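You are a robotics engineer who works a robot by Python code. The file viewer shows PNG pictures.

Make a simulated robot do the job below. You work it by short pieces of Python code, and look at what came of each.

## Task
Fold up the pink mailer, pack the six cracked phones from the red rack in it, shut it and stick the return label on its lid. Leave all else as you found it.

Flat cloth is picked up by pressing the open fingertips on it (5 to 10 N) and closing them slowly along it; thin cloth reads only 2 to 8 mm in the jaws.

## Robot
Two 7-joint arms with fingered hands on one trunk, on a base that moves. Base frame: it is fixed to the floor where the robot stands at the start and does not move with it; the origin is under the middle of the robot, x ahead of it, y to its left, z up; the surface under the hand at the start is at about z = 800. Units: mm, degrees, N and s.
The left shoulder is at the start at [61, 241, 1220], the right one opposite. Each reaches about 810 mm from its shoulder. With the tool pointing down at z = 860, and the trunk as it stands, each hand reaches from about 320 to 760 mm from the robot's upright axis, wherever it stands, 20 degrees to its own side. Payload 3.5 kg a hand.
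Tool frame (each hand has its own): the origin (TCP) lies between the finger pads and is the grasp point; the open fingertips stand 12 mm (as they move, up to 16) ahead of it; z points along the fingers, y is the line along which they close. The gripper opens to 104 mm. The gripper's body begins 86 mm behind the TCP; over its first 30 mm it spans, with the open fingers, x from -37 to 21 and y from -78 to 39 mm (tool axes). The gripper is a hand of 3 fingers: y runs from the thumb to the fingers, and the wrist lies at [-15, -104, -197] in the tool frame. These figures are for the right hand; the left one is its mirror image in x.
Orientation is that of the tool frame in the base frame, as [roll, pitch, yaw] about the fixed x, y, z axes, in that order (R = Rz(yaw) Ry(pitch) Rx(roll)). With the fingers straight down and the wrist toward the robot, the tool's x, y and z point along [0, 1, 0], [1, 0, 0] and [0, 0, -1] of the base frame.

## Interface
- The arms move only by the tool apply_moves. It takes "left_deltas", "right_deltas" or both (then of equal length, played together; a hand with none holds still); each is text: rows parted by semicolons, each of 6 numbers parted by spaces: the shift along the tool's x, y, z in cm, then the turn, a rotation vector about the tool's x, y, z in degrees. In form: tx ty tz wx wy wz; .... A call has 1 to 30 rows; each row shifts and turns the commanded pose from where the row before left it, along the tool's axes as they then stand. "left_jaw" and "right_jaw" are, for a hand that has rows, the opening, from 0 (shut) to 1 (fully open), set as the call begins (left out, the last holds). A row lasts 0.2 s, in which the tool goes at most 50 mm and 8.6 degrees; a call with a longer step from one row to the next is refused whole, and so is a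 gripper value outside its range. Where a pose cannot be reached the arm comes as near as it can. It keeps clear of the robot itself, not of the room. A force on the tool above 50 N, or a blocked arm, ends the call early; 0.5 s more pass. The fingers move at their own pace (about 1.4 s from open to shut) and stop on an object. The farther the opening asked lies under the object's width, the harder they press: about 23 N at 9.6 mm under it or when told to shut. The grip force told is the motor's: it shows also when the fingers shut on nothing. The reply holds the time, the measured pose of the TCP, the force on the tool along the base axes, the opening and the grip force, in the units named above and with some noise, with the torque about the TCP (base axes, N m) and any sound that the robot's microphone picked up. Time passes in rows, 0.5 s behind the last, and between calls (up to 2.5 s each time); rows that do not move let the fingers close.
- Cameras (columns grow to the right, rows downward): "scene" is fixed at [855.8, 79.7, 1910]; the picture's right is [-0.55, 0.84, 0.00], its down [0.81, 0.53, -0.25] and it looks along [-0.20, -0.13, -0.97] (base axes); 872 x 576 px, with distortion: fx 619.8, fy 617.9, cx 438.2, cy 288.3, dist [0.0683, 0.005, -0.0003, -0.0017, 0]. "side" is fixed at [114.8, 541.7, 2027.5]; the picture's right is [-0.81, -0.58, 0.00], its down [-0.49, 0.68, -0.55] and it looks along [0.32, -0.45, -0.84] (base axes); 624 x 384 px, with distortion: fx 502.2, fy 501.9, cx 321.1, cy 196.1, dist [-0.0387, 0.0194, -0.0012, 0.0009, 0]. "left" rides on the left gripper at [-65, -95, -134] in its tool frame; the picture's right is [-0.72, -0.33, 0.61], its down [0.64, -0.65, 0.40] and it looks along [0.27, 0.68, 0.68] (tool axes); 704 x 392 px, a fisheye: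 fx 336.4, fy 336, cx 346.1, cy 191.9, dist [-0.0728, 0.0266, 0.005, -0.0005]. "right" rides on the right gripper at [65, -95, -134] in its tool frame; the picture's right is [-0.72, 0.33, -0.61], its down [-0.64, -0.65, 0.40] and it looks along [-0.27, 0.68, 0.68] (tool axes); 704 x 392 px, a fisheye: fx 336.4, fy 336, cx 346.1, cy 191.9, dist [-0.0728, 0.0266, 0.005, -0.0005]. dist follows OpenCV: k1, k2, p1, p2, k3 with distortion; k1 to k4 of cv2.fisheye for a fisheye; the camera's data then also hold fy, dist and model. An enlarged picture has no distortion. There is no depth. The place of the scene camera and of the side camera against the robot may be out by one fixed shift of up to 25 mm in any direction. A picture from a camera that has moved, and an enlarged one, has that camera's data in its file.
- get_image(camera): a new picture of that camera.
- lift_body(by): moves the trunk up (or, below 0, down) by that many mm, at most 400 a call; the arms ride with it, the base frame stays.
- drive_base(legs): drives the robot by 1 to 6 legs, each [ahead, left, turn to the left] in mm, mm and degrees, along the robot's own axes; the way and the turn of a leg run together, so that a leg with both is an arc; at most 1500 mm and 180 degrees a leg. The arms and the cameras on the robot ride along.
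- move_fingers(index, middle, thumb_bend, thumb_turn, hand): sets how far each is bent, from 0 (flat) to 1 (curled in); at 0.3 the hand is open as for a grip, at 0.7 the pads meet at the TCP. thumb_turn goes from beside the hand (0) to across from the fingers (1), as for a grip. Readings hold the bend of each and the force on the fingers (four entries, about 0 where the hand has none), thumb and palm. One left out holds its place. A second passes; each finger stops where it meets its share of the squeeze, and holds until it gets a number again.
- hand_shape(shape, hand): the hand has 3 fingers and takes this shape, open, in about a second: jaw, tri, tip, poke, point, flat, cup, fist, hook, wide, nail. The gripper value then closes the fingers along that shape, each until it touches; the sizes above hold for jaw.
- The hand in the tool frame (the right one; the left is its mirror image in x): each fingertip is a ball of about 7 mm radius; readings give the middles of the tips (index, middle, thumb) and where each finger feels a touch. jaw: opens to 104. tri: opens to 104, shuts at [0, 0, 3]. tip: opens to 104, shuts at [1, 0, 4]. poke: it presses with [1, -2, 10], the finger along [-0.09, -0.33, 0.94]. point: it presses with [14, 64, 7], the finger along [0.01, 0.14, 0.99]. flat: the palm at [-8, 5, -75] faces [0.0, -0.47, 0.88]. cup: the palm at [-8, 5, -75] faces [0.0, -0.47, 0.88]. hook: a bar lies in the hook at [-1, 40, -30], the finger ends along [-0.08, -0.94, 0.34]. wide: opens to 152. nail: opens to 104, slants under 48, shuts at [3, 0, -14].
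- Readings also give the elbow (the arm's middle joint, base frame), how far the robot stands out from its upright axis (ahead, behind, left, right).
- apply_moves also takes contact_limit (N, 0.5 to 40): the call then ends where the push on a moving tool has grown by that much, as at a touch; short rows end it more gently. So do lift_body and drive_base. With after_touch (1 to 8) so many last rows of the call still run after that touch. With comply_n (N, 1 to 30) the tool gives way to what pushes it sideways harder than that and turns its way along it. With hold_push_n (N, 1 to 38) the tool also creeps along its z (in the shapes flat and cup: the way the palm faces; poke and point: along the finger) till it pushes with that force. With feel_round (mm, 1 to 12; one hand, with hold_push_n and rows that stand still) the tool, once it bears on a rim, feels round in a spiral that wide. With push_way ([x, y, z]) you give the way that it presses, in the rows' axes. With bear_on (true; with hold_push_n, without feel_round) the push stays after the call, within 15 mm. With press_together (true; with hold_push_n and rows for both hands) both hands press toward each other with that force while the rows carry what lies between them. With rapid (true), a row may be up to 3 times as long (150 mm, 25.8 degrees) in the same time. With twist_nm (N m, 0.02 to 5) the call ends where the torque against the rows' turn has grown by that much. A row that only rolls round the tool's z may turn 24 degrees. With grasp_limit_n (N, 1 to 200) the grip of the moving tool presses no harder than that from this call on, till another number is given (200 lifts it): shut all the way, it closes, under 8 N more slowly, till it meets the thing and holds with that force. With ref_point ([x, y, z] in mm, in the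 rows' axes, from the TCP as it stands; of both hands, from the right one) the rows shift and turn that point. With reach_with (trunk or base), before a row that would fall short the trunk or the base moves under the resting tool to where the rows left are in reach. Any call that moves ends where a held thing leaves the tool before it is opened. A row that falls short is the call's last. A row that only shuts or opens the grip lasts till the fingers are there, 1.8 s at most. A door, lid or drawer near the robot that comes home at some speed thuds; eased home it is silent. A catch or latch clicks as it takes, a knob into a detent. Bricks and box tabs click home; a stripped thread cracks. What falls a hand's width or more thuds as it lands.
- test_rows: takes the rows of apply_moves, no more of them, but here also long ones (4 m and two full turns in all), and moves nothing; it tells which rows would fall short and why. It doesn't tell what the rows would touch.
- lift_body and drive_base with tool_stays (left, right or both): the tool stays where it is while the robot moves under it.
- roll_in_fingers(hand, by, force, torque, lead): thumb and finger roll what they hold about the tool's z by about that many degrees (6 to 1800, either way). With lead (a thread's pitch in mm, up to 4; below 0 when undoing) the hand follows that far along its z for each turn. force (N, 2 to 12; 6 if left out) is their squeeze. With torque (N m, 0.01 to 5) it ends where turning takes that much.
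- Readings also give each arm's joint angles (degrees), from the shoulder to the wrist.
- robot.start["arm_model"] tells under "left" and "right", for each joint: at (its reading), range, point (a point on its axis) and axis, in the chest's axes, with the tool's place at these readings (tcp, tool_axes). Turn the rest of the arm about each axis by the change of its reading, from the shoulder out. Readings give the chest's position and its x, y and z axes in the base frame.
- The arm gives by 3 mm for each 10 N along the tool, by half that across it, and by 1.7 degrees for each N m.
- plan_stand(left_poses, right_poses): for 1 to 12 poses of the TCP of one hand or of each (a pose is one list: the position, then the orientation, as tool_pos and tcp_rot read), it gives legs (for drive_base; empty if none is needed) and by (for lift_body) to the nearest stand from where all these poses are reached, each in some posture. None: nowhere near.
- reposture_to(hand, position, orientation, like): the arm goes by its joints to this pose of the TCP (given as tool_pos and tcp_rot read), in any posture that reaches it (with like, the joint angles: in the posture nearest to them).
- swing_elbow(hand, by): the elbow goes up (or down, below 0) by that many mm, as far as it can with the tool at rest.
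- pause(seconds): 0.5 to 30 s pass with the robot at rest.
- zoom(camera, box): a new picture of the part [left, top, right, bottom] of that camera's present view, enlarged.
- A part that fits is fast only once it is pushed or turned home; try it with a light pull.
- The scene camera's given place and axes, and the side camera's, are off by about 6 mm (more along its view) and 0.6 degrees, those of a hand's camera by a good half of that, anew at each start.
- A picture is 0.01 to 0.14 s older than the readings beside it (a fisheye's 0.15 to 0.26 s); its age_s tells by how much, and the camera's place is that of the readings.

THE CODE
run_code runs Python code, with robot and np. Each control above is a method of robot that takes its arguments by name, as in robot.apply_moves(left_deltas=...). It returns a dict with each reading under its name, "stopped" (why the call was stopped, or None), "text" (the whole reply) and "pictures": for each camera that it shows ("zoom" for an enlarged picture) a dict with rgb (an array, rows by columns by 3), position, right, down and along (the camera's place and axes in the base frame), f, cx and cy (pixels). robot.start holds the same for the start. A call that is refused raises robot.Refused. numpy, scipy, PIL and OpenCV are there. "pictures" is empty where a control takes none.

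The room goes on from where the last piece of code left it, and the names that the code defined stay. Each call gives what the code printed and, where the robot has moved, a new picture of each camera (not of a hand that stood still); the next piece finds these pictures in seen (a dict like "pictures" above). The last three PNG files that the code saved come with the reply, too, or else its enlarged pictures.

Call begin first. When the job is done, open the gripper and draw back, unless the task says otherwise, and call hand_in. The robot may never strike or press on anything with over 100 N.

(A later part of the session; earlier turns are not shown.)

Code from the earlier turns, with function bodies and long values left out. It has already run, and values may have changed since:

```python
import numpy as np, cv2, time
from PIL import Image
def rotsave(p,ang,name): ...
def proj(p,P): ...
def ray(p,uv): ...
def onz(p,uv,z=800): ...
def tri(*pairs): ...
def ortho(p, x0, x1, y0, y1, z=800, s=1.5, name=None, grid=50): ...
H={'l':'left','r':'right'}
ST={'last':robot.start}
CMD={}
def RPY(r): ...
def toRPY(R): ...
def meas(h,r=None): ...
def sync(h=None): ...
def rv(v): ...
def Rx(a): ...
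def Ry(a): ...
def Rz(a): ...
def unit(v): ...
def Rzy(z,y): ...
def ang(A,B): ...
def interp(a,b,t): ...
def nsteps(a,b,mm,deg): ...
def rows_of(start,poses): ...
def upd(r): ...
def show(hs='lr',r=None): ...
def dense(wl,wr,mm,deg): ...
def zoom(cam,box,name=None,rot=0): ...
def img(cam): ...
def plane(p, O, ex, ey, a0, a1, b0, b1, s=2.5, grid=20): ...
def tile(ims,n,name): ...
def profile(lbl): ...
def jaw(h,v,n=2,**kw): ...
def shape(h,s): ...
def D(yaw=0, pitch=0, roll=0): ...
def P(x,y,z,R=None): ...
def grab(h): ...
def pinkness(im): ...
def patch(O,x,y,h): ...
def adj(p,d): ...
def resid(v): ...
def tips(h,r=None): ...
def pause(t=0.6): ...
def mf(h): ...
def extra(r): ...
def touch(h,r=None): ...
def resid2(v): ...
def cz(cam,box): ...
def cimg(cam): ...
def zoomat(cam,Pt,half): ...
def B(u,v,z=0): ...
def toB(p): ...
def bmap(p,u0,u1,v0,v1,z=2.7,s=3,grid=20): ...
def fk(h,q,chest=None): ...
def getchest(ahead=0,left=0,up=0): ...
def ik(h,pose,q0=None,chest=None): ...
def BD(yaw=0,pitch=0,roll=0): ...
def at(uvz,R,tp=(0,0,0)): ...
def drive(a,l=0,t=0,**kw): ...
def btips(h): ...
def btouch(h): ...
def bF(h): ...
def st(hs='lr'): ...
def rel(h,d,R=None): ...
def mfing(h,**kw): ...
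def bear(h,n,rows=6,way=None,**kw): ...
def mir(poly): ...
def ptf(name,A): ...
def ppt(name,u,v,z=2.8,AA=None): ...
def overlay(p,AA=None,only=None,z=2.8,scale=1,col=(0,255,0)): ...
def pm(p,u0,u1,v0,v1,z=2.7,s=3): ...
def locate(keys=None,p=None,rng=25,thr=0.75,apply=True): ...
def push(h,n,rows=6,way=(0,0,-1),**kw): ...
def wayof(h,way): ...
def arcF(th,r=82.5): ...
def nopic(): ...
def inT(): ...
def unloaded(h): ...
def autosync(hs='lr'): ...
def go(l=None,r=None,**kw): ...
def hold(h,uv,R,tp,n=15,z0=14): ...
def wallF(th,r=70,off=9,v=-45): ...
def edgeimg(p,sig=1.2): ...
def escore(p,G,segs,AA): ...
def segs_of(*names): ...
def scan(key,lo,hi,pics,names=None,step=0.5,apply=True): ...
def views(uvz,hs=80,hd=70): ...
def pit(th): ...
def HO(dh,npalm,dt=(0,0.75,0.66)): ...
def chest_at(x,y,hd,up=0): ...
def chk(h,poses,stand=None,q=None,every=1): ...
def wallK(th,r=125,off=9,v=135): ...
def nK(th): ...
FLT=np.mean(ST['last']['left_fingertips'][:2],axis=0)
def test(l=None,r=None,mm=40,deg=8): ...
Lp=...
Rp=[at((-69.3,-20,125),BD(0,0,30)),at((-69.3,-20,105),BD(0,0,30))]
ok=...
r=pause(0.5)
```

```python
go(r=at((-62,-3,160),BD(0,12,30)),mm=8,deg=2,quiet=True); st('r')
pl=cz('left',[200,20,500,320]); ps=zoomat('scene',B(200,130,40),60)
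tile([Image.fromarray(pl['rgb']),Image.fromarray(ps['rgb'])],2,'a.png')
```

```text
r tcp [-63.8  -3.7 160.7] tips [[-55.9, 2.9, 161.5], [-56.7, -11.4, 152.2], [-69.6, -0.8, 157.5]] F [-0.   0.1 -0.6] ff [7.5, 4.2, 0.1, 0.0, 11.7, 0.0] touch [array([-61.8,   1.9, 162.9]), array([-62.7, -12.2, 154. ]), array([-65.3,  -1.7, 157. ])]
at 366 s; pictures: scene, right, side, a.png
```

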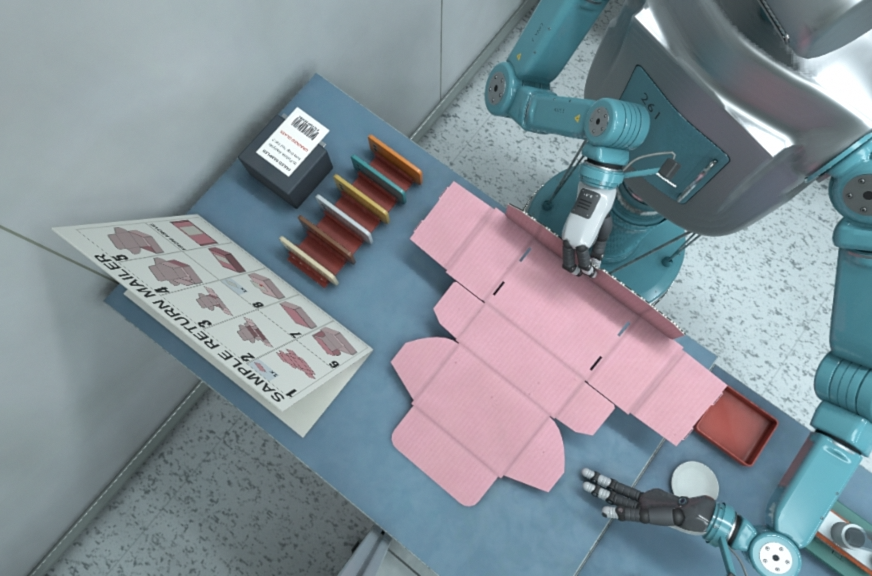

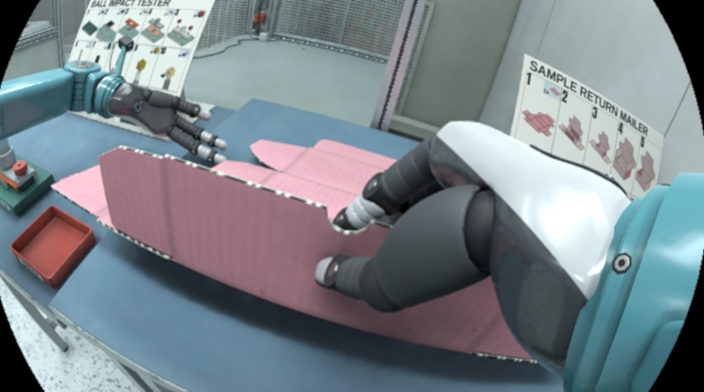

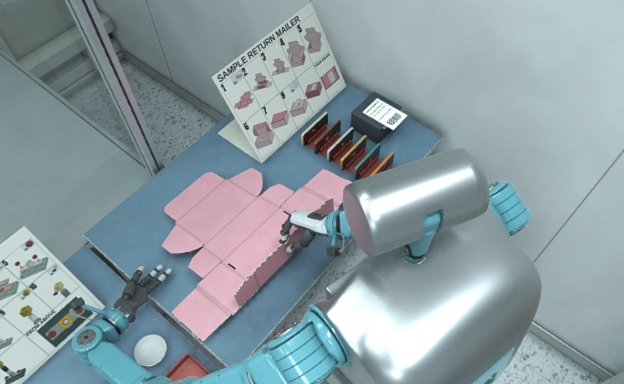

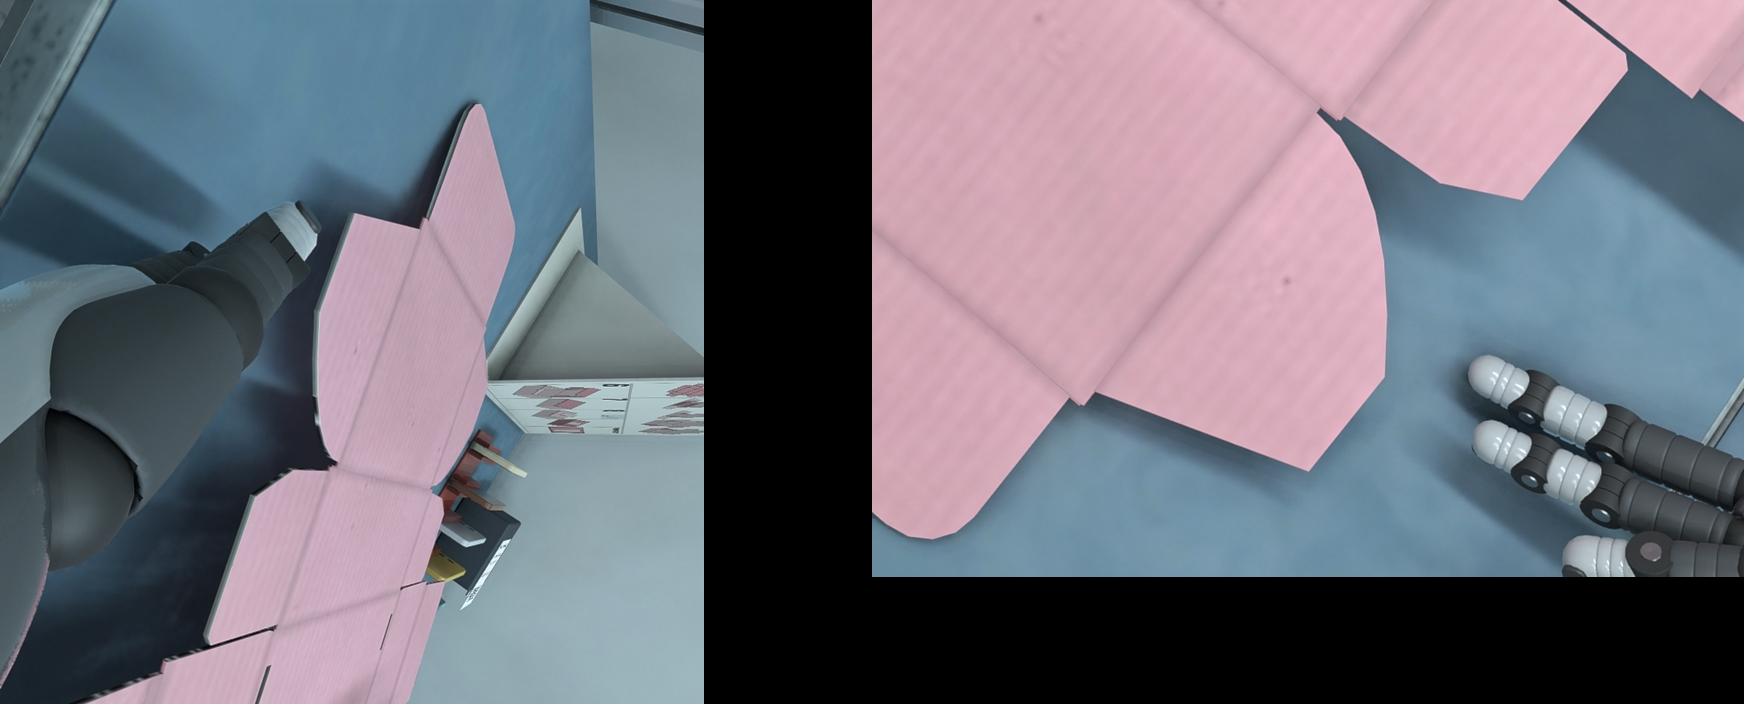

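```python
def T2(*pairs):
    X,e=tri(*pairs); return np.round(toB(X),1),e
print(T2((pl,(320,312)),(ps,(1385-872,377))),T2((pl,(354,214)),(ps,(1309-872,471))),T2((pl,(254,497)),(ps,(1522-872,199))),T2((pl,(336,465)),(ps,(1318-872,110))))
```

```text
(array([206.8, 167.3,  39.4]), [0.5, 0.5]) (array([247.5, 166.6,  29.4]), [0.7, 0.7]) (array([131.3, 166.9,  56.2]), [0.3, 0.3]) (array([149.7,  95. ,  50.6]), [0.4, 0.4])
at 366 s; pictures: none, as the robot has not moved
```

```python
DH=(0.22,-0.9,-0.35)
go(l=[at((200,200,17),HO(DH,nK(8)),FLT)],mm=10,deg=4,quiet=True); st('l')
go(l=[at((200,138,16),HO(DH,nK(8)),FLT)],mm=8,quiet=True); st('l')
go(r=at((-69.3,-3,57),BD(0,0,30)),mm=8,deg=2,quiet=True); st()
jaw('r',0.4,n=1); go(r=at((-69.3,-30,125),BD(0,0,30)),mm=15,quiet=True); st()
```

```text
l tcp [182.  223.7 115.8] tips [[210.2, 206.2, 21.1], [190.8, 192.2, 12.7], [227.5, 248.3, 49.1]] F [ 0.4  0.2 -0.1] ff [0.0, 0.1, 0.0, 0.0, 0.0, 0.1] touch None
l tcp [182.5 163.3 116.2] tips [[210.9, 145.8, 21.6], [191.4, 131.8, 13.1], [228.3, 187.8, 49.5]] F [-0.6 -0.4  0.1] ff [0.0, 0.0, 0.0, 0.0, 0.0, 0.1] touch None
l tcp [182.5 163.5 116. ] tips [[211.3, 145.4, 21.9], [191.2, 132.3, 12.8], [228.1, 188.1, 49.3]] F [ 0.  -0.1 -0.4] ff [0.4, 0.1, 0.0, 0.0, 0.0, 0.1] touch [array([208.5, 153.8,  30.4]), None, None]
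r tcp [-68.7  -1.5  56.1] tips [[-63.6, 6.1, 56.1], [-62.5, -8.6, 46.4], [-75.2, 0.8, 54.0]] F [1.1 0.7 0.3] ff [6.2, 5.4, 0.0, 0.0, 11.2, 0.0] touch [array([-67.8,   5.7,  55. ]), array([-67.5,  -9.5,  47.4]), array([-70.9,   0.9,  54.1])]
l tcp [182.6 163.5 115.9] tips [[210.0, 145.9, 23.2], [191.3, 132.3, 12.7], [228.4, 188.0, 49.3]] F [ 0.5  0.1 -0.1] ff [0.5, 0.1, 0.1, 0.0, 0.0, 0.0] touch [array([208.7, 153.2,  30.6]), None, None]
r tcp [-68.9 -31.1 123.5] tips [[-41.9, -23.8, 122.7], [-40.4, -38.7, 115.0], [-96.5, -29.1, 120.4]] F [-0.1  0.1  0.7] ff [0.0, 0.0, 0.0, 0.0, 0.0, 0.0] touch None
at 376 s; pictures: scene, right, left, side
```

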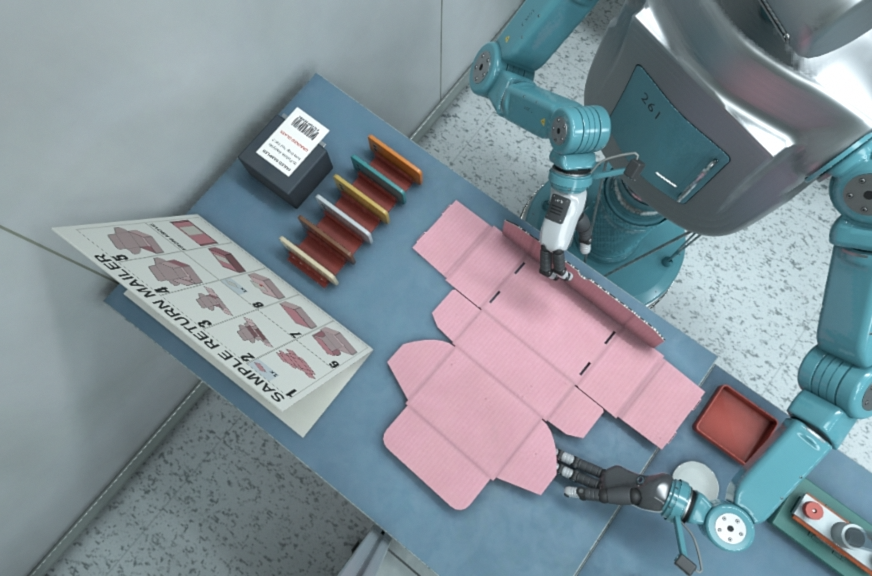

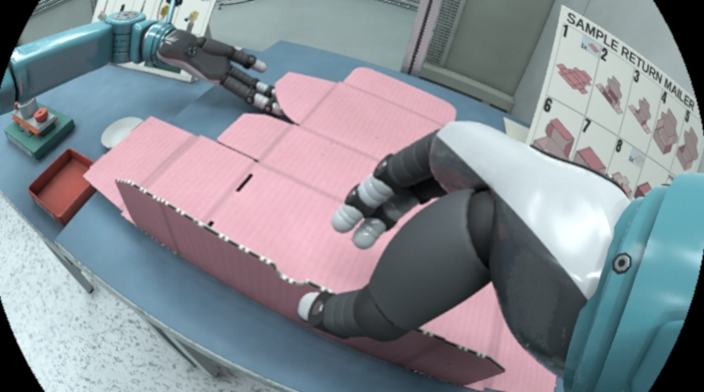

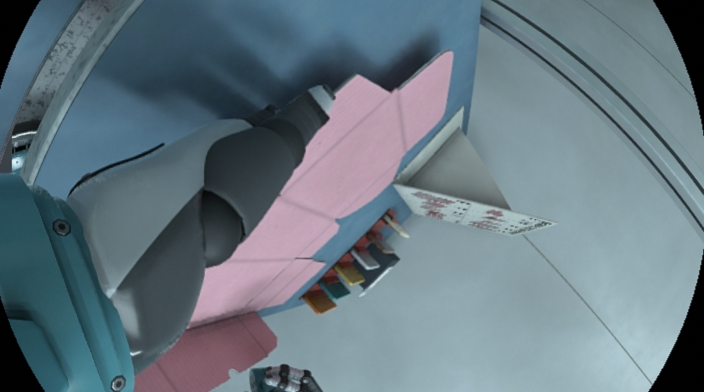

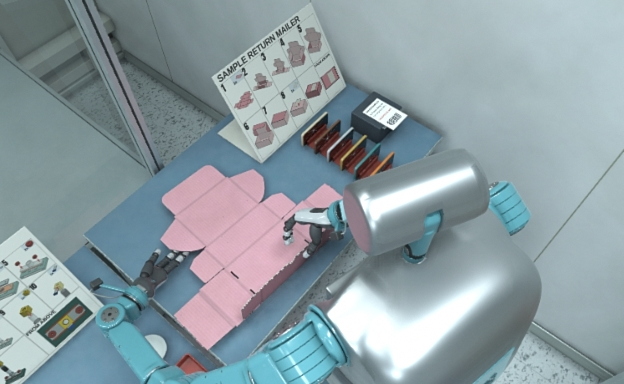

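```python
RR=BD(45,0)
go(r=at((-10,-20,135),BD(30,0,10)),quiet=True); shape('r','poke'); pause(0.5); PR=np.array(ST['last']['right_fingertips'][0]); print(PR)
go(r=[at((15,25,90),RR,PR),at((15,25,40),RR,PR)],quiet=True); sync('r')
go(r=at((15,25,12),RR,PR),mm=4,quiet=True); bear('r',15,rows=8,way=(0,0,-1)); st()
locate(['s1','s2','s3','s4','R1','L1','L2','R3','L3','L4'],rng=12); nopic()
```

```text
[2.8 0.7 3.1]
[] None
l tcp [182.3 163.4 116. ] tips [[211.4, 146.5, 20.3], [191.0, 132.6, 12.7], [227.8, 188.4, 49.4]] F [ 0.   0.5 -1.2] ff [1.4, 0.0, 0.0, 0.1, 0.1, 0.0] touch [array([209.8, 148.9,  27.8]), None, None]
r tcp [18.2 23.4 13. ] tips [[16.0, 24.8, 11.5], [22.3, 14.1, 59.2], [10.9, 24.7, 54.7]] F [ 1.6 -1.3 12.7] ff [14.6, 0.0, 0.1, 0.1, 0.1, 0.0] touch [array([16.1, 28.8,  3.6]), None, None]
moved [0.24, -4.48, -3.01] {'s1': 0.2, 's2': 0.4, 's3': 0.2, 's4': 0.3, 'R1': 2.5, 'L1': 3.3, 'L2': 3.2, 'R3': 0.6, 'L3': 0.2, 'L4': 0.4}
at 386 s; pictures: scene, right, left, side, n.png
```

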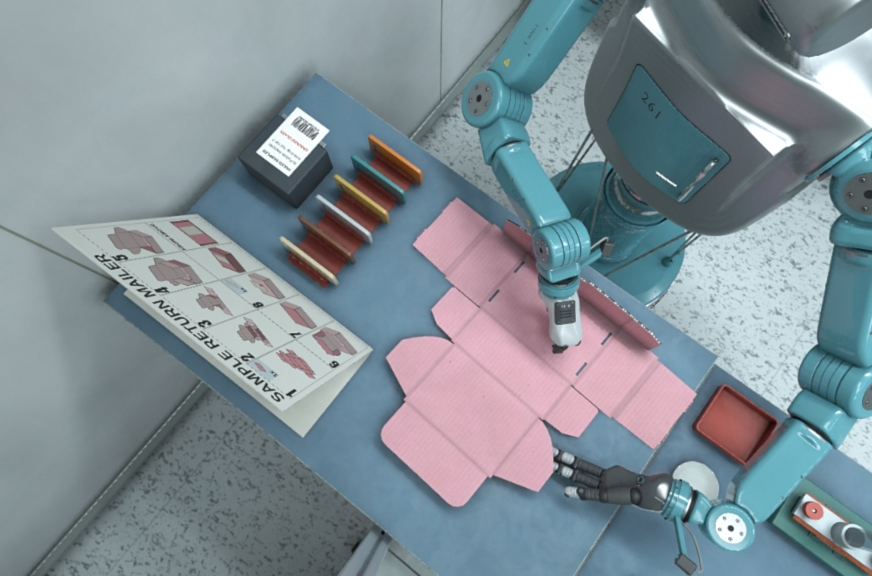

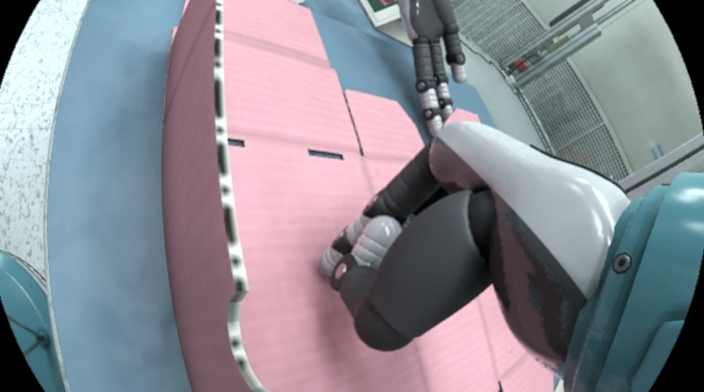

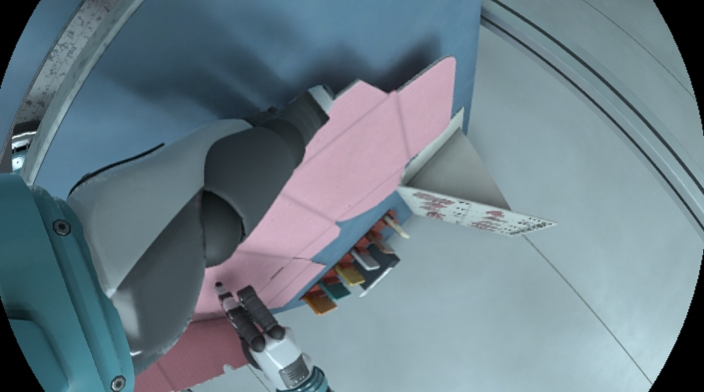

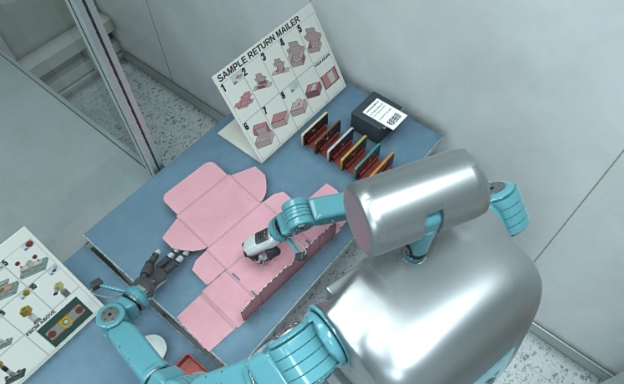

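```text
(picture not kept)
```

```python
st('l')
def LK(th,r=125,v=135,du=None,ph=None):
    du=(0.22-0.22*min(1,th/70)) if du is None else du
    return at(wallK(th,r,9,v),HO((du,-0.92,-0.35),nK(th if ph is None else ph)),FLT)
p0=toB(CMD['l'][0]+CMD['l'][1]@FLT); print(p0)
ok=test(l=[at((p0[0],138,18),HO(DH,nK(8)),FLT)]+[LK(t) for t in (20,40,60,80)])
go(l=at((p0[0],138,18),HO(DH,nK(8)),FLT),mm=5,quiet=True); st('l')
for th in [20,35,50,65,78]:
    r=go(l=LK(th),mm=6,deg=3,quiet=True); print(th,bF('l'),ST['last']['left_finger forces'],btouch('l'),bF('r'))
    if r['stopped'] or np.linalg.norm(bF('l'))>7 or (th>25 and sum(ST['last']['left_finger forces'])<0.5): break
```

```text
l tcp [173.  177.2 116. ] tips [[203.0, 161.9, 20.3], [183.3, 146.9, 12.7], [217.1, 204.6, 49.4]] F [-0.   0.5 -1.2] ff [1.4, 0.0, 0.0, 0.1, 0.1, 0.0] touch [array([201.2, 164.2,  27.8]), None, None]
[192.  152.8  16. ]
['every row is in reach']
l tcp [174.8 163.2 117.1] tips [[204.0, 146.3, 23.4], [183.8, 132.3, 13.9], [220.3, 188.3, 50.5]] F [ 0.2  0.6 -1.6] ff [1.5, 0.0, 0.1, 0.0, 0.1, 0.0] touch [array([199.8, 160. ,  33.8]), None, None]
20 [ 0.5  3.  -1.6] [2.4, 0.0, 0.1, 0.0, 0.0, 0.0] [array([198.6, 139.8,  47. ]), None, None] [ 0.8 -1.8 15.9]
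35 [ 1.1 -0.4 -2. ] [1.9, 0.1, 0.0, 0.0, 0.0, 0.1] [array([182.8, 137.2,  81.3]), None, None] [2.2 1.6 9.5]
50 [ 1.4  0.3 -1.4] [1.7, 0.0, 0.0, 0.0, 0.1, 0.1] [array([162.7, 134.1, 105.9]), None, None] [ 1.8  0.7 14. ]
65 [-0.3  0.1  0.6] [0.0, 0.0, 0.1, 0.1, 0.0, 0.0] None [-4.6 -4.4 17.4]
at 395 s; pictures: scene, left, side
```

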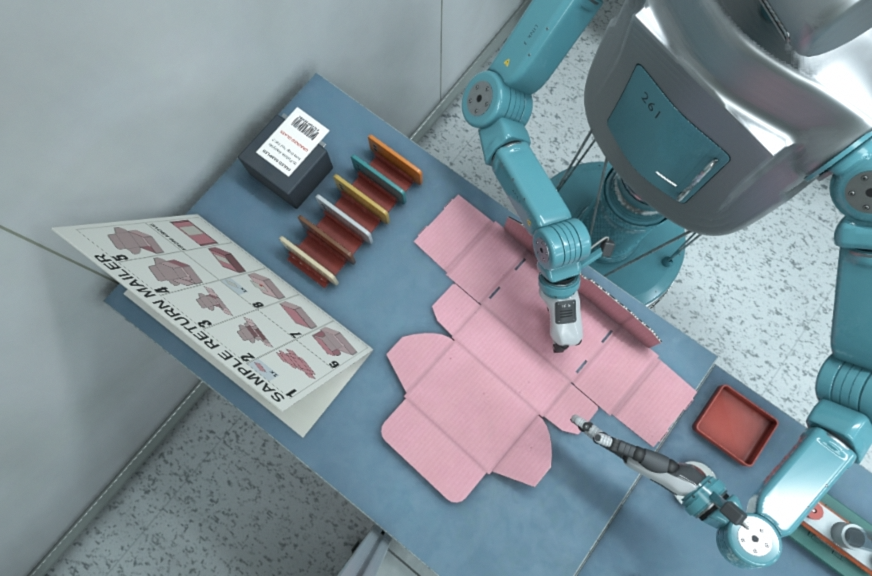

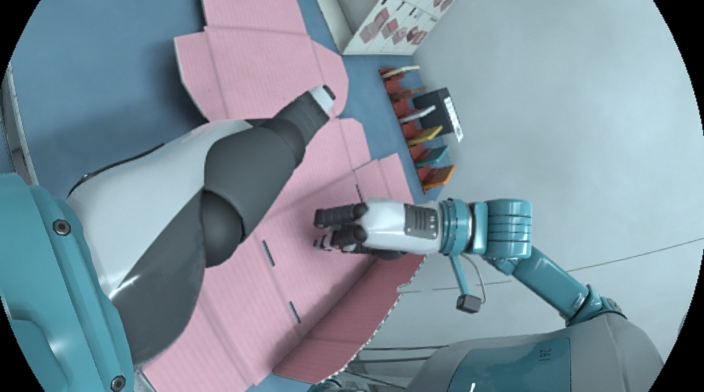

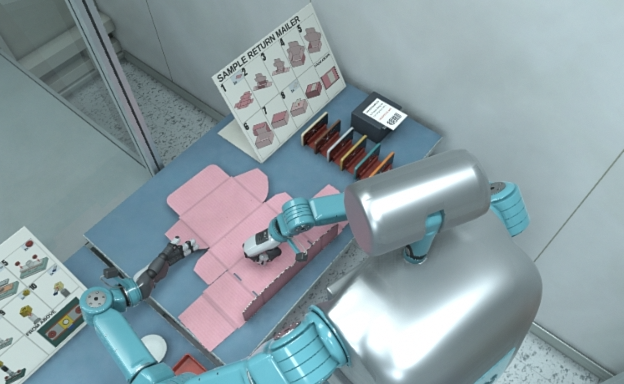

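```python
locate(['s1','s2','s3','s4','R1','L1','L2','R3','L3','L4'],rng=8)
V=[zoomat('scene',B(200,0,30),110),zoomat('side',B(200,0,30),80),cz('left',[120,0,460,392])]
scan('K',-2,40,V,['eKL','eKR'])
scan('lid',-15,25,V,['lid','tuck','dR'])
scan('dL',-5,60,V)
tile([overlay(p) for p in V],3,'a.png')
```

```text
moved [-4.69, -2.3, -0.44] {'s1': 0.2, 's2': 0.2, 's3': 0.2, 's4': 0.2, 'R1': 0.6, 'L1': 0.2, 'L2': 0.5, 'R3': 0.2, 'L3': 0.6, 'L4': 0.5}
K = 8.5 each [(6.0, 0.79), (5.0, 0.7), (9.5, 0.45)]
lid = -7.0 each [(-5.5, 0.8), (-6.5, 0.8), (-7.0, 0.74)]
dL = 26.0 each [(26.5, 0.8), (24.0, 0.72), (26.0, 0.48)]
at 395 s; pictures: none, as the robot has not moved
```

View /workdir/runs/start0/a.png

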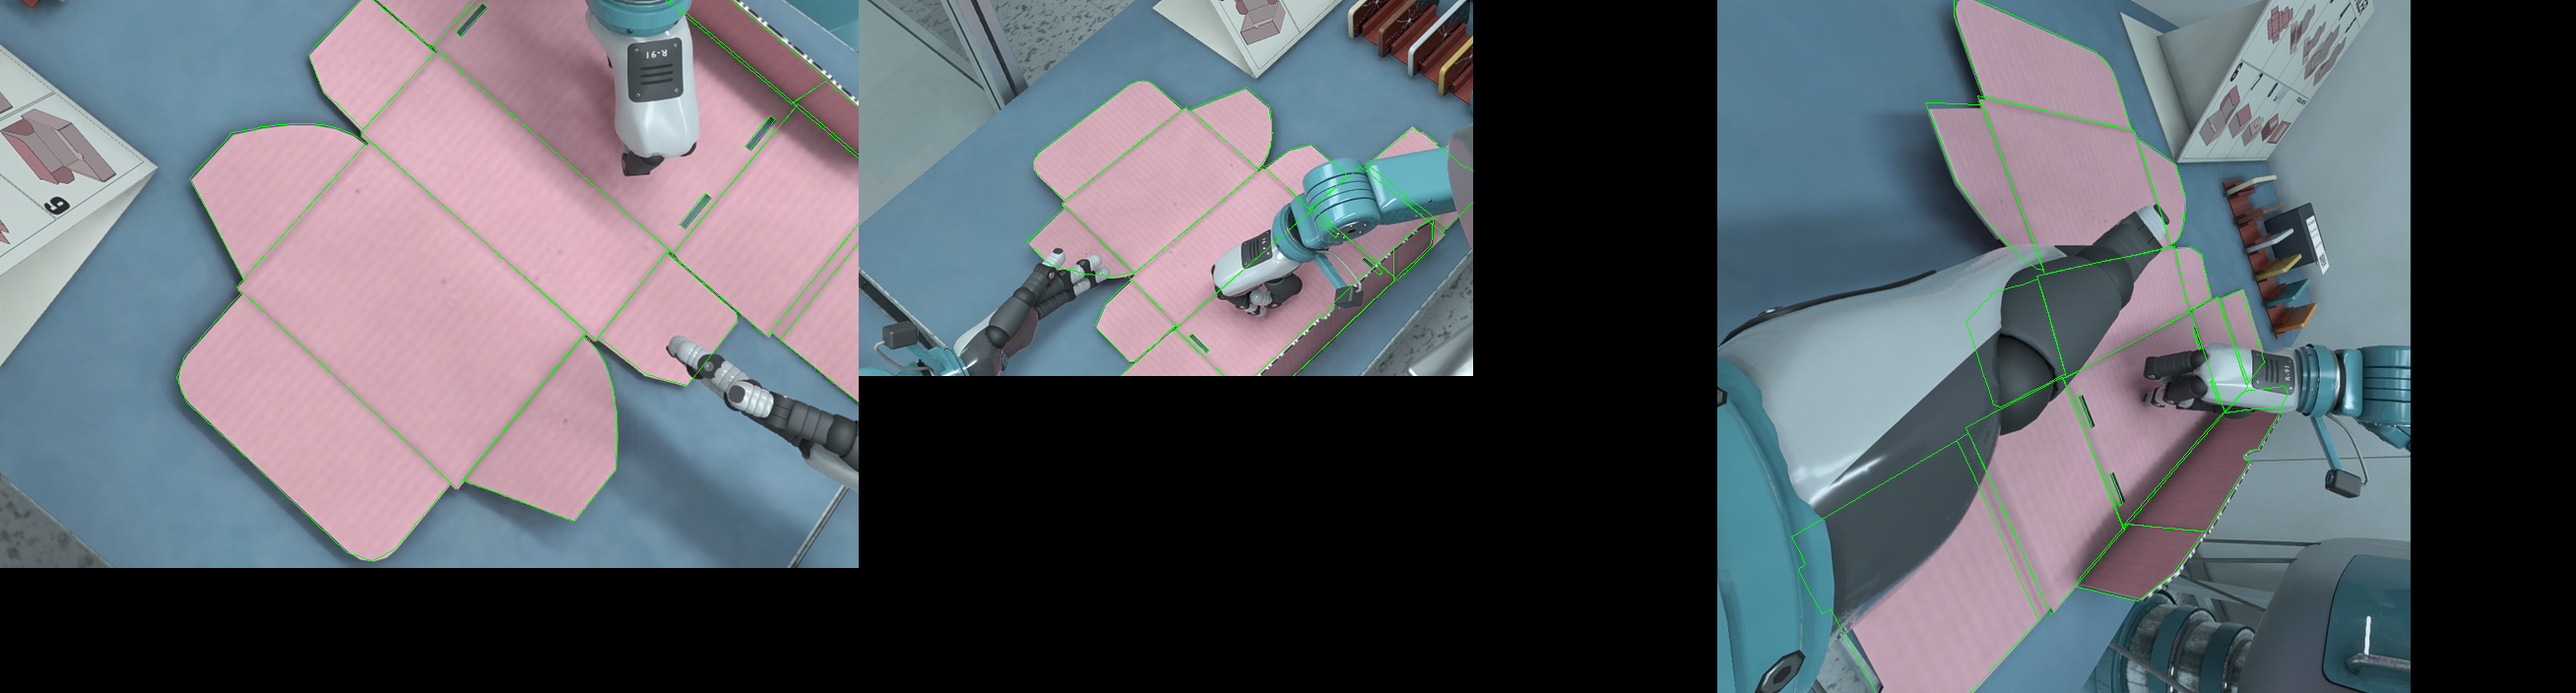

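```python
DH=(0.12,-0.95,-0.29)
go(l=[rel('l',(0,70,10)),at((170,225,70),HO(DH,nK(25)),FLT),at((178,215,30),HO(DH,nK(0)),FLT)],mm=20,quiet=True)
mfing('l',thumb_turn=1.0,thumb_bend=0.9); pause(1.5); print(ST['last']['left_fingertips'],ST['last']['left_bend'])
FLT=np.mean(ST['last']['left_fingertips'][:2],axis=0); MID=np.array(ST['last']['left_fingertips'][1])
go(l=at((168,190,12),HO(DH,nK(-8)),MID),mm=8,quiet=True); st()
for vv in [150,125,105,90,78]:
    r=go(l=at((168,vv,11),HO(DH,nK(-8)),MID),mm=5,quiet=True); print(vv,btips('l')[:2].tolist(),bF('l'),ST['last']['left_finger forces'],btouch('l'))
    if np.linalg.norm(bF('l'))>4: break
```

```text
[[-12.0, 96.0, -25.2], [11.4, 105.9, -18.6], [-44.2, 28.6, -31.7]] [0.0, 0.0, 0.95, 0.32]
l tcp [186.5 234.  109.9] tips [[190.8, 205.6, 14.1], [169.1, 191.0, 12.2], [222.9, 252.1, 62.6]] F [ 0.4 -0.   0.1] ff [0.0, 0.0, 0.0, 0.0, 0.1, 0.0] touch None
r tcp [21.1 33.5 14.6] tips [[20.9, 36.4, 10.2], [25.7, 24.3, 60.8], [14.1, 34.8, 55.5]] F [ 0.1  1.4 14.5] ff [15.2, 0.0, 0.1, 0.0, 0.0, 0.1] touch [array([21.8, 40.8,  3.5]), None, None]
150 [[191.5, 165.9, 13.5], [169.8, 151.2, 11.8]] [ 0.  -0.3  0.5] [0.0, 0.0, 0.1, 0.0, 0.0, 0.0] None
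125 [[189.5, 137.5, 12.4], [167.7, 122.8, 10.7]] [-0.8  0.2 -0.3] [0.0, 0.0, 0.0, 0.1, 0.0, 0.1] None
105 [[189.7, 120.1, 12.0], [167.7, 107.2, 8.2]] [-0.   1.  -0.3] [0.1, 0.9, 0.0, 0.0, 0.1, 0.0] [None, array([168. , 104.3,  13.5]), None]
90 [[188.6, 104.8, 11.3], [167.4, 91.2, 7.9]] [ 1.6  1.8 -0.1] [0.1, 2.8, 0.0, 0.1, 0.0, 0.1] [None, array([153.9, 134. ,  16.8]), None]
78 [[189.7, 94.4, 10.7], [169.8, 80.4, 7.1]] [1.7 2.7 0.7] [0.0, 4.0, 0.0, 0.1, 0.0, 0.1] [None, array([155.2, 126.1,  17.6]), None]
at 411 s; pictures: scene, left, side
```

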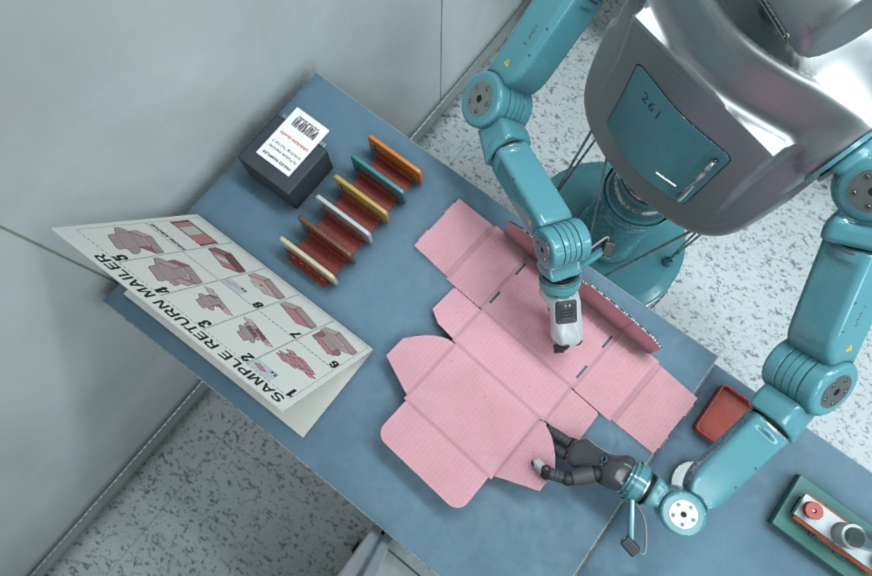

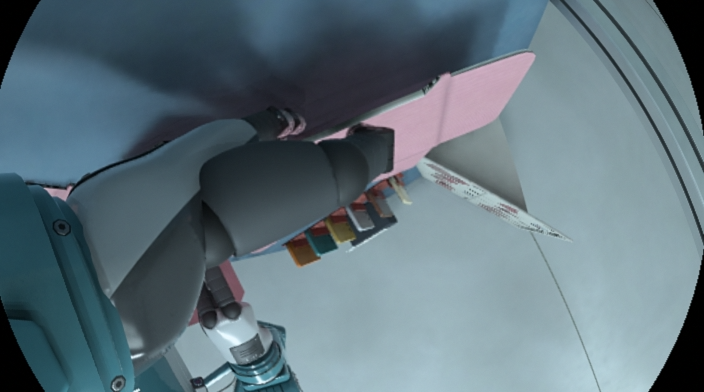

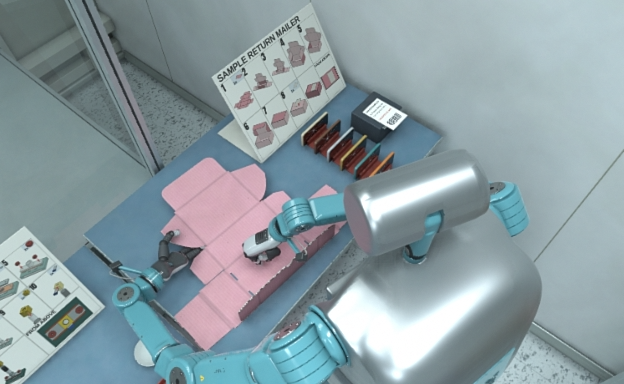

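```python
locate(['s1','s2','s3','s4','R1','L1','L2','R3','L3','L4'],rng=8); st('l')
def LK(th,r=106,v=78,du=None,ph=None):
    du=(0.10-0.15*min(1,th/70)) if du is None else du
    return at(wallK(th,r,9,v),HO((du,-0.95,-0.29),nK(th-5 if ph is None else ph)),MID)
for th in [14,22,32,44,56,68,78]:
    r=go(l=LK(th),mm=6,deg=3,quiet=True); print(th,bF('l'),ST['last']['left_finger forces'],btouch('l'),bF('r'))
    if r['stopped'] or np.linalg.norm(bF('l'))>8 or (th>25 and sum(ST['last']['left_finger forces'])<0.5): break
nopic()
```

```text
moved [6.8, 6.38, -0.3] {'s1': 0.4, 's2': 0.3, 's3': 0.4, 's4': 0.2, 'R1': 0.8, 'L1': 1.0, 'L2': 0.7, 'R3': 0.4, 'L3': 0.4, 'L4': 0.3}
l tcp [177.8 116.6 106.7] tips [[182.4, 88.9, 10.7], [162.6, 74.9, 7.1], [214.1, 135.6, 60.2]] F [1.7 2.7 0.7] ff [0.0, 4.0, 0.0, 0.1, 0.0, 0.1] touch [None, array([147.8, 120.5,  17.6]), None]
14 [-0.2 -0.2 -1.1] [0.6, 0.2, 0.1, 0.0, 0.0, 0.0] None [-2.9 -3.7 15. ]
22 [ 0.6  0.8 -1.8] [1.1, 0.6, 0.0, 0.0, 0.0, 0.0] [array([187.5, 100.8,  50.4]), array([168.1,  98.6,  41.1]), None] [-1.6 -2.5 16. ]
32 [ 0.1  1.3 -3. ] [1.6, 1.0, 0.1, 0.1, 0.0, 0.0] [array([178.4, 100.1,  70. ]), array([159.3,  97.4,  56.4]), None] [-2.7 -3.  14.6]
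44 [ 1.8  1.7 -2.9] [1.6, 0.9, 0.0, 0.0, 0.1, 0.1] [array([163.1,  98.2,  92.1]), array([146.9,  96.9,  74.7]), None] [-2.1 -3.  15.8]
56 [ 1.1  0.4 -1.1] [1.5, 0.6, 0.0, 0.0, 0.0, 0.1] [array([146.8,  98.8, 109.2]), array([134.1,  97.2,  89.5]), None] [-3.1 -1.6 15.7]
68 [ 2.1  0.1 -2.1] [1.2, 0.9, 0.1, 0.0, 0.1, 0.1] [array([123.6,  98.1, 123.3]), array([114.4,  97. , 100.6]), None] [-2.4 -2.  15.2]
78 [ 1.7  0.  -1.5] [0.9, 1.1, 0.0, 0.0, 0.1, 0.1] [array([ 98.6,  81.2, 127.6]), array([ 94.2,  76.8, 103.7]), None] [-2.7 -2.5 15.2]
at 422 s; pictures: scene, left, side, n.png
```

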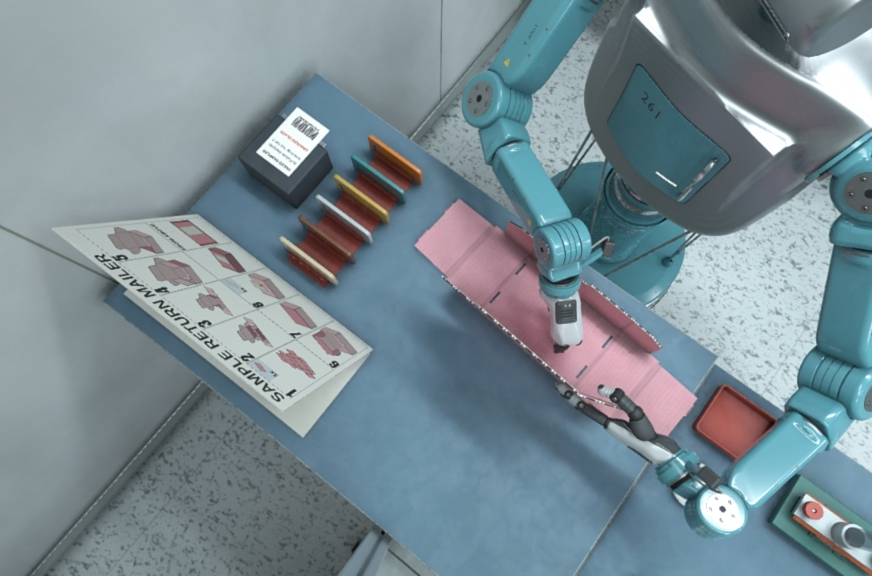

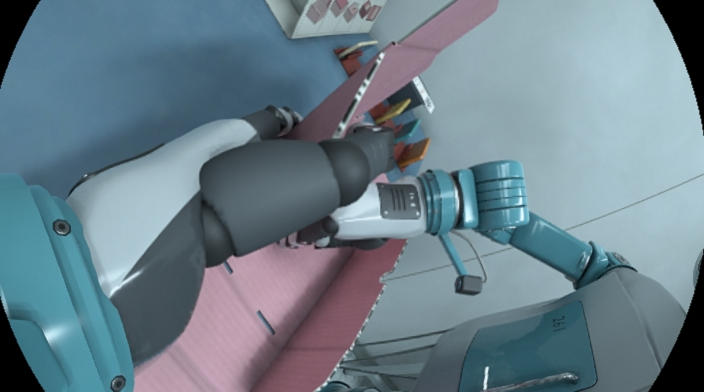

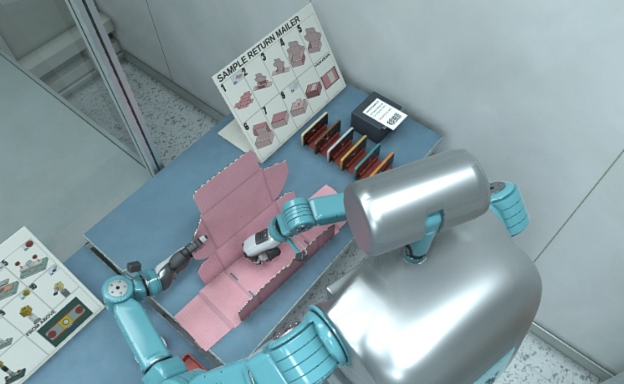

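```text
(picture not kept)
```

```python
go(l=[LK(t) for t in (66,54,42,32)],mm=8,deg=4,quiet=True); print(ST['last']['left_finger forces'])
go(l=rel('l',(0,130,25)),mm=12,quiet=True)
shape('l','flat')
go(r=rel('r',(0,0,25)),quiet=True); sync('r')
go(r=[at((10,20,120),BD(45,0),PR),at((10,-200,120),BD(55,15),PR)],quiet=True)
locate(['s1','s2','s3','s4','R1','R2','L1','L2','R3','R4','L3','L4'],rng=8)
V=[zoomat('scene',B(150,0,90),130),zoomat('side',B(150,0,90),90)]
scan('K',25,60,V,['eKL','eKR']); scan('lid',-20,20,V,['lid','tuck','dR']); scan('dL',0,60,V)
tile([overlay(p) for p in V],2,'a.png')
```

```text
[0.0, 0.0, 0.1, 0.1, 0.0, 0.0]
moved [0.01, -0.03, -0.05] {'s1': 0.2, 's2': 0.2, 's3': 0.1, 's4': 0.1, 'R1': 0.9, 'L1': 1.1, 'L2': 0.6, 'R3': 0.3, 'R4': 0.6, 'L3': 0.2, 'L4': 0.7}
K = 36.5 each [(36.5, 0.59), (31.5, 0.68)]
lid = 0.0 each [(0.0, 0.78), (-2.0, 0.77)]
dL = 23.0 each [(23.0, 0.71), (21.0, 0.8)]
at 434 s; pictures: scene, right, left, side, a.png
```

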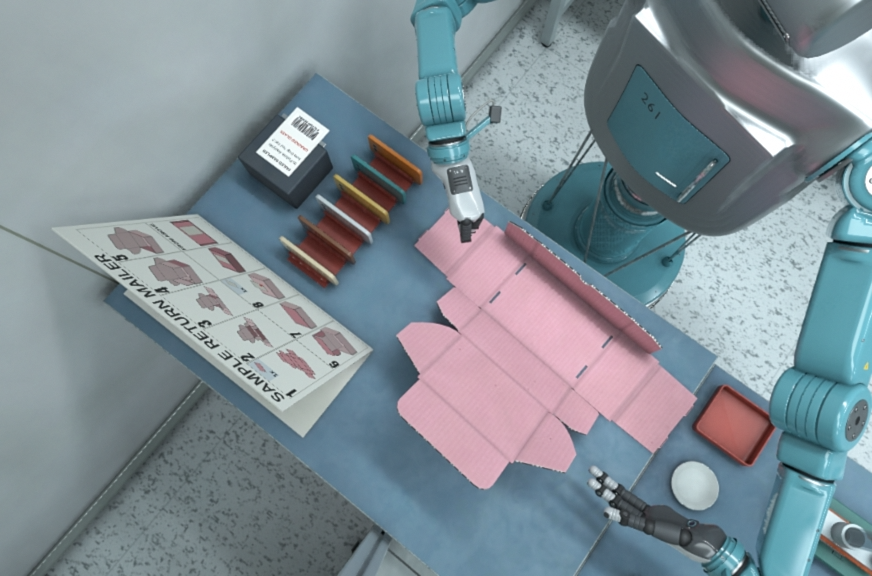

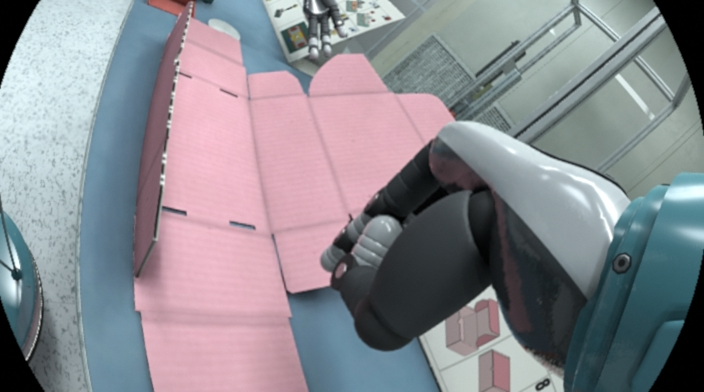

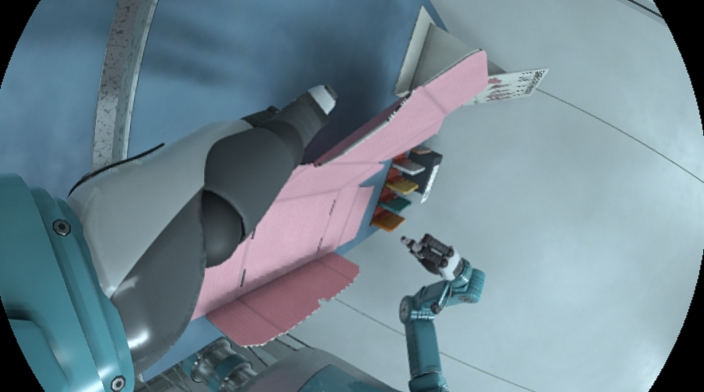

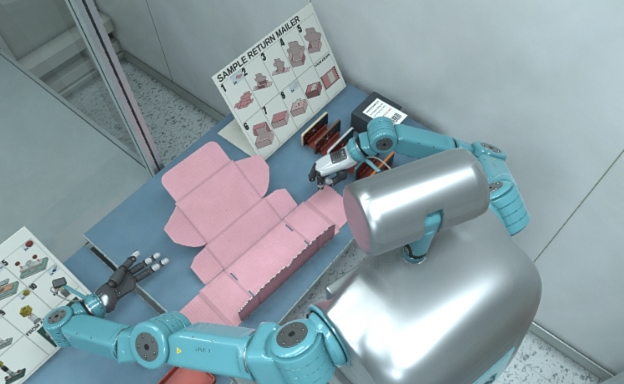

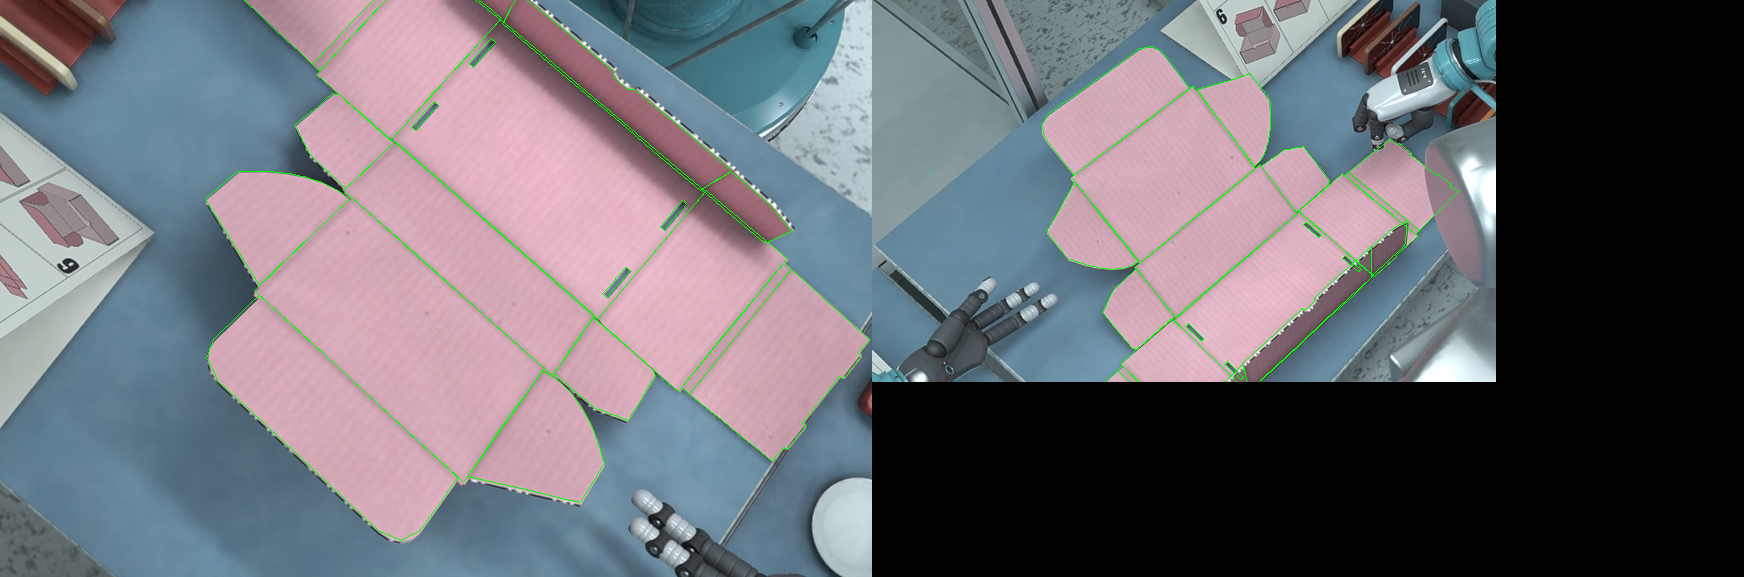

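```python
print(ST['last']['left_fingertips']); MID=np.array(ST['last']['left_fingertips'][1])
RR=BD(55,15)
def LK2(th,v=None,off=9):
    r=np.interp(th,[30,90],[108,160]); v=np.interp(th,[30,60,90],[75,70,55]) if v is None else v
    du=np.interp(th,[30,60,90,140],[0.15,0.03,-0.12,-0.05]); dz=np.interp(th,[30,90,140],[-0.2,-0.15,-0.3]); ph=np.interp(th,[30,100,140],[12,85,110])
    return at(wallK(th,r,off,v),HO((du,-1,dz),nK(ph)),MID)
ok=test(l=[LK2(27,200),LK2(27)]+[LK2(t) for t in (50,70,90,110,130,145)],r=at((20,-215,12),RR,PR))
if ok:
    hold('r',(20,-215),RR,PR,n=20)
    go(l=[LK2(27,200),LK2(27)],mm=15,quiet=True); st()
    for th in [40,55,70,85,100,112]:
        r=go(l=LK2(th),mm=8,deg=3,quiet=True); print(th,bF('l'),ST['last']['left_finger forces'],btouch('l'),bF('r'))
        if r['stopped'] or np.linalg.norm(bF('l'))>6: break
    locate(['s1','s2','s3','s4','R1','R2','L1','L2','R3','R4','L3','L4'],rng=12); nopic()
```

```text
[[-11.6, 95.4, -24.6], [10.9, 106.1, -19.5], [-41.2, 57.4, -46.9]]
['left hand would fall short: row 1 (row 1: joint 6 at its end (1 is at the shoulder); short by 28.0 mm and 14.0 degrees; another posture of the arm reaches the last pose; with reach_with the robot looks for a place from which the rows are in reach)']
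at 434 s; pictures: scene, side
```

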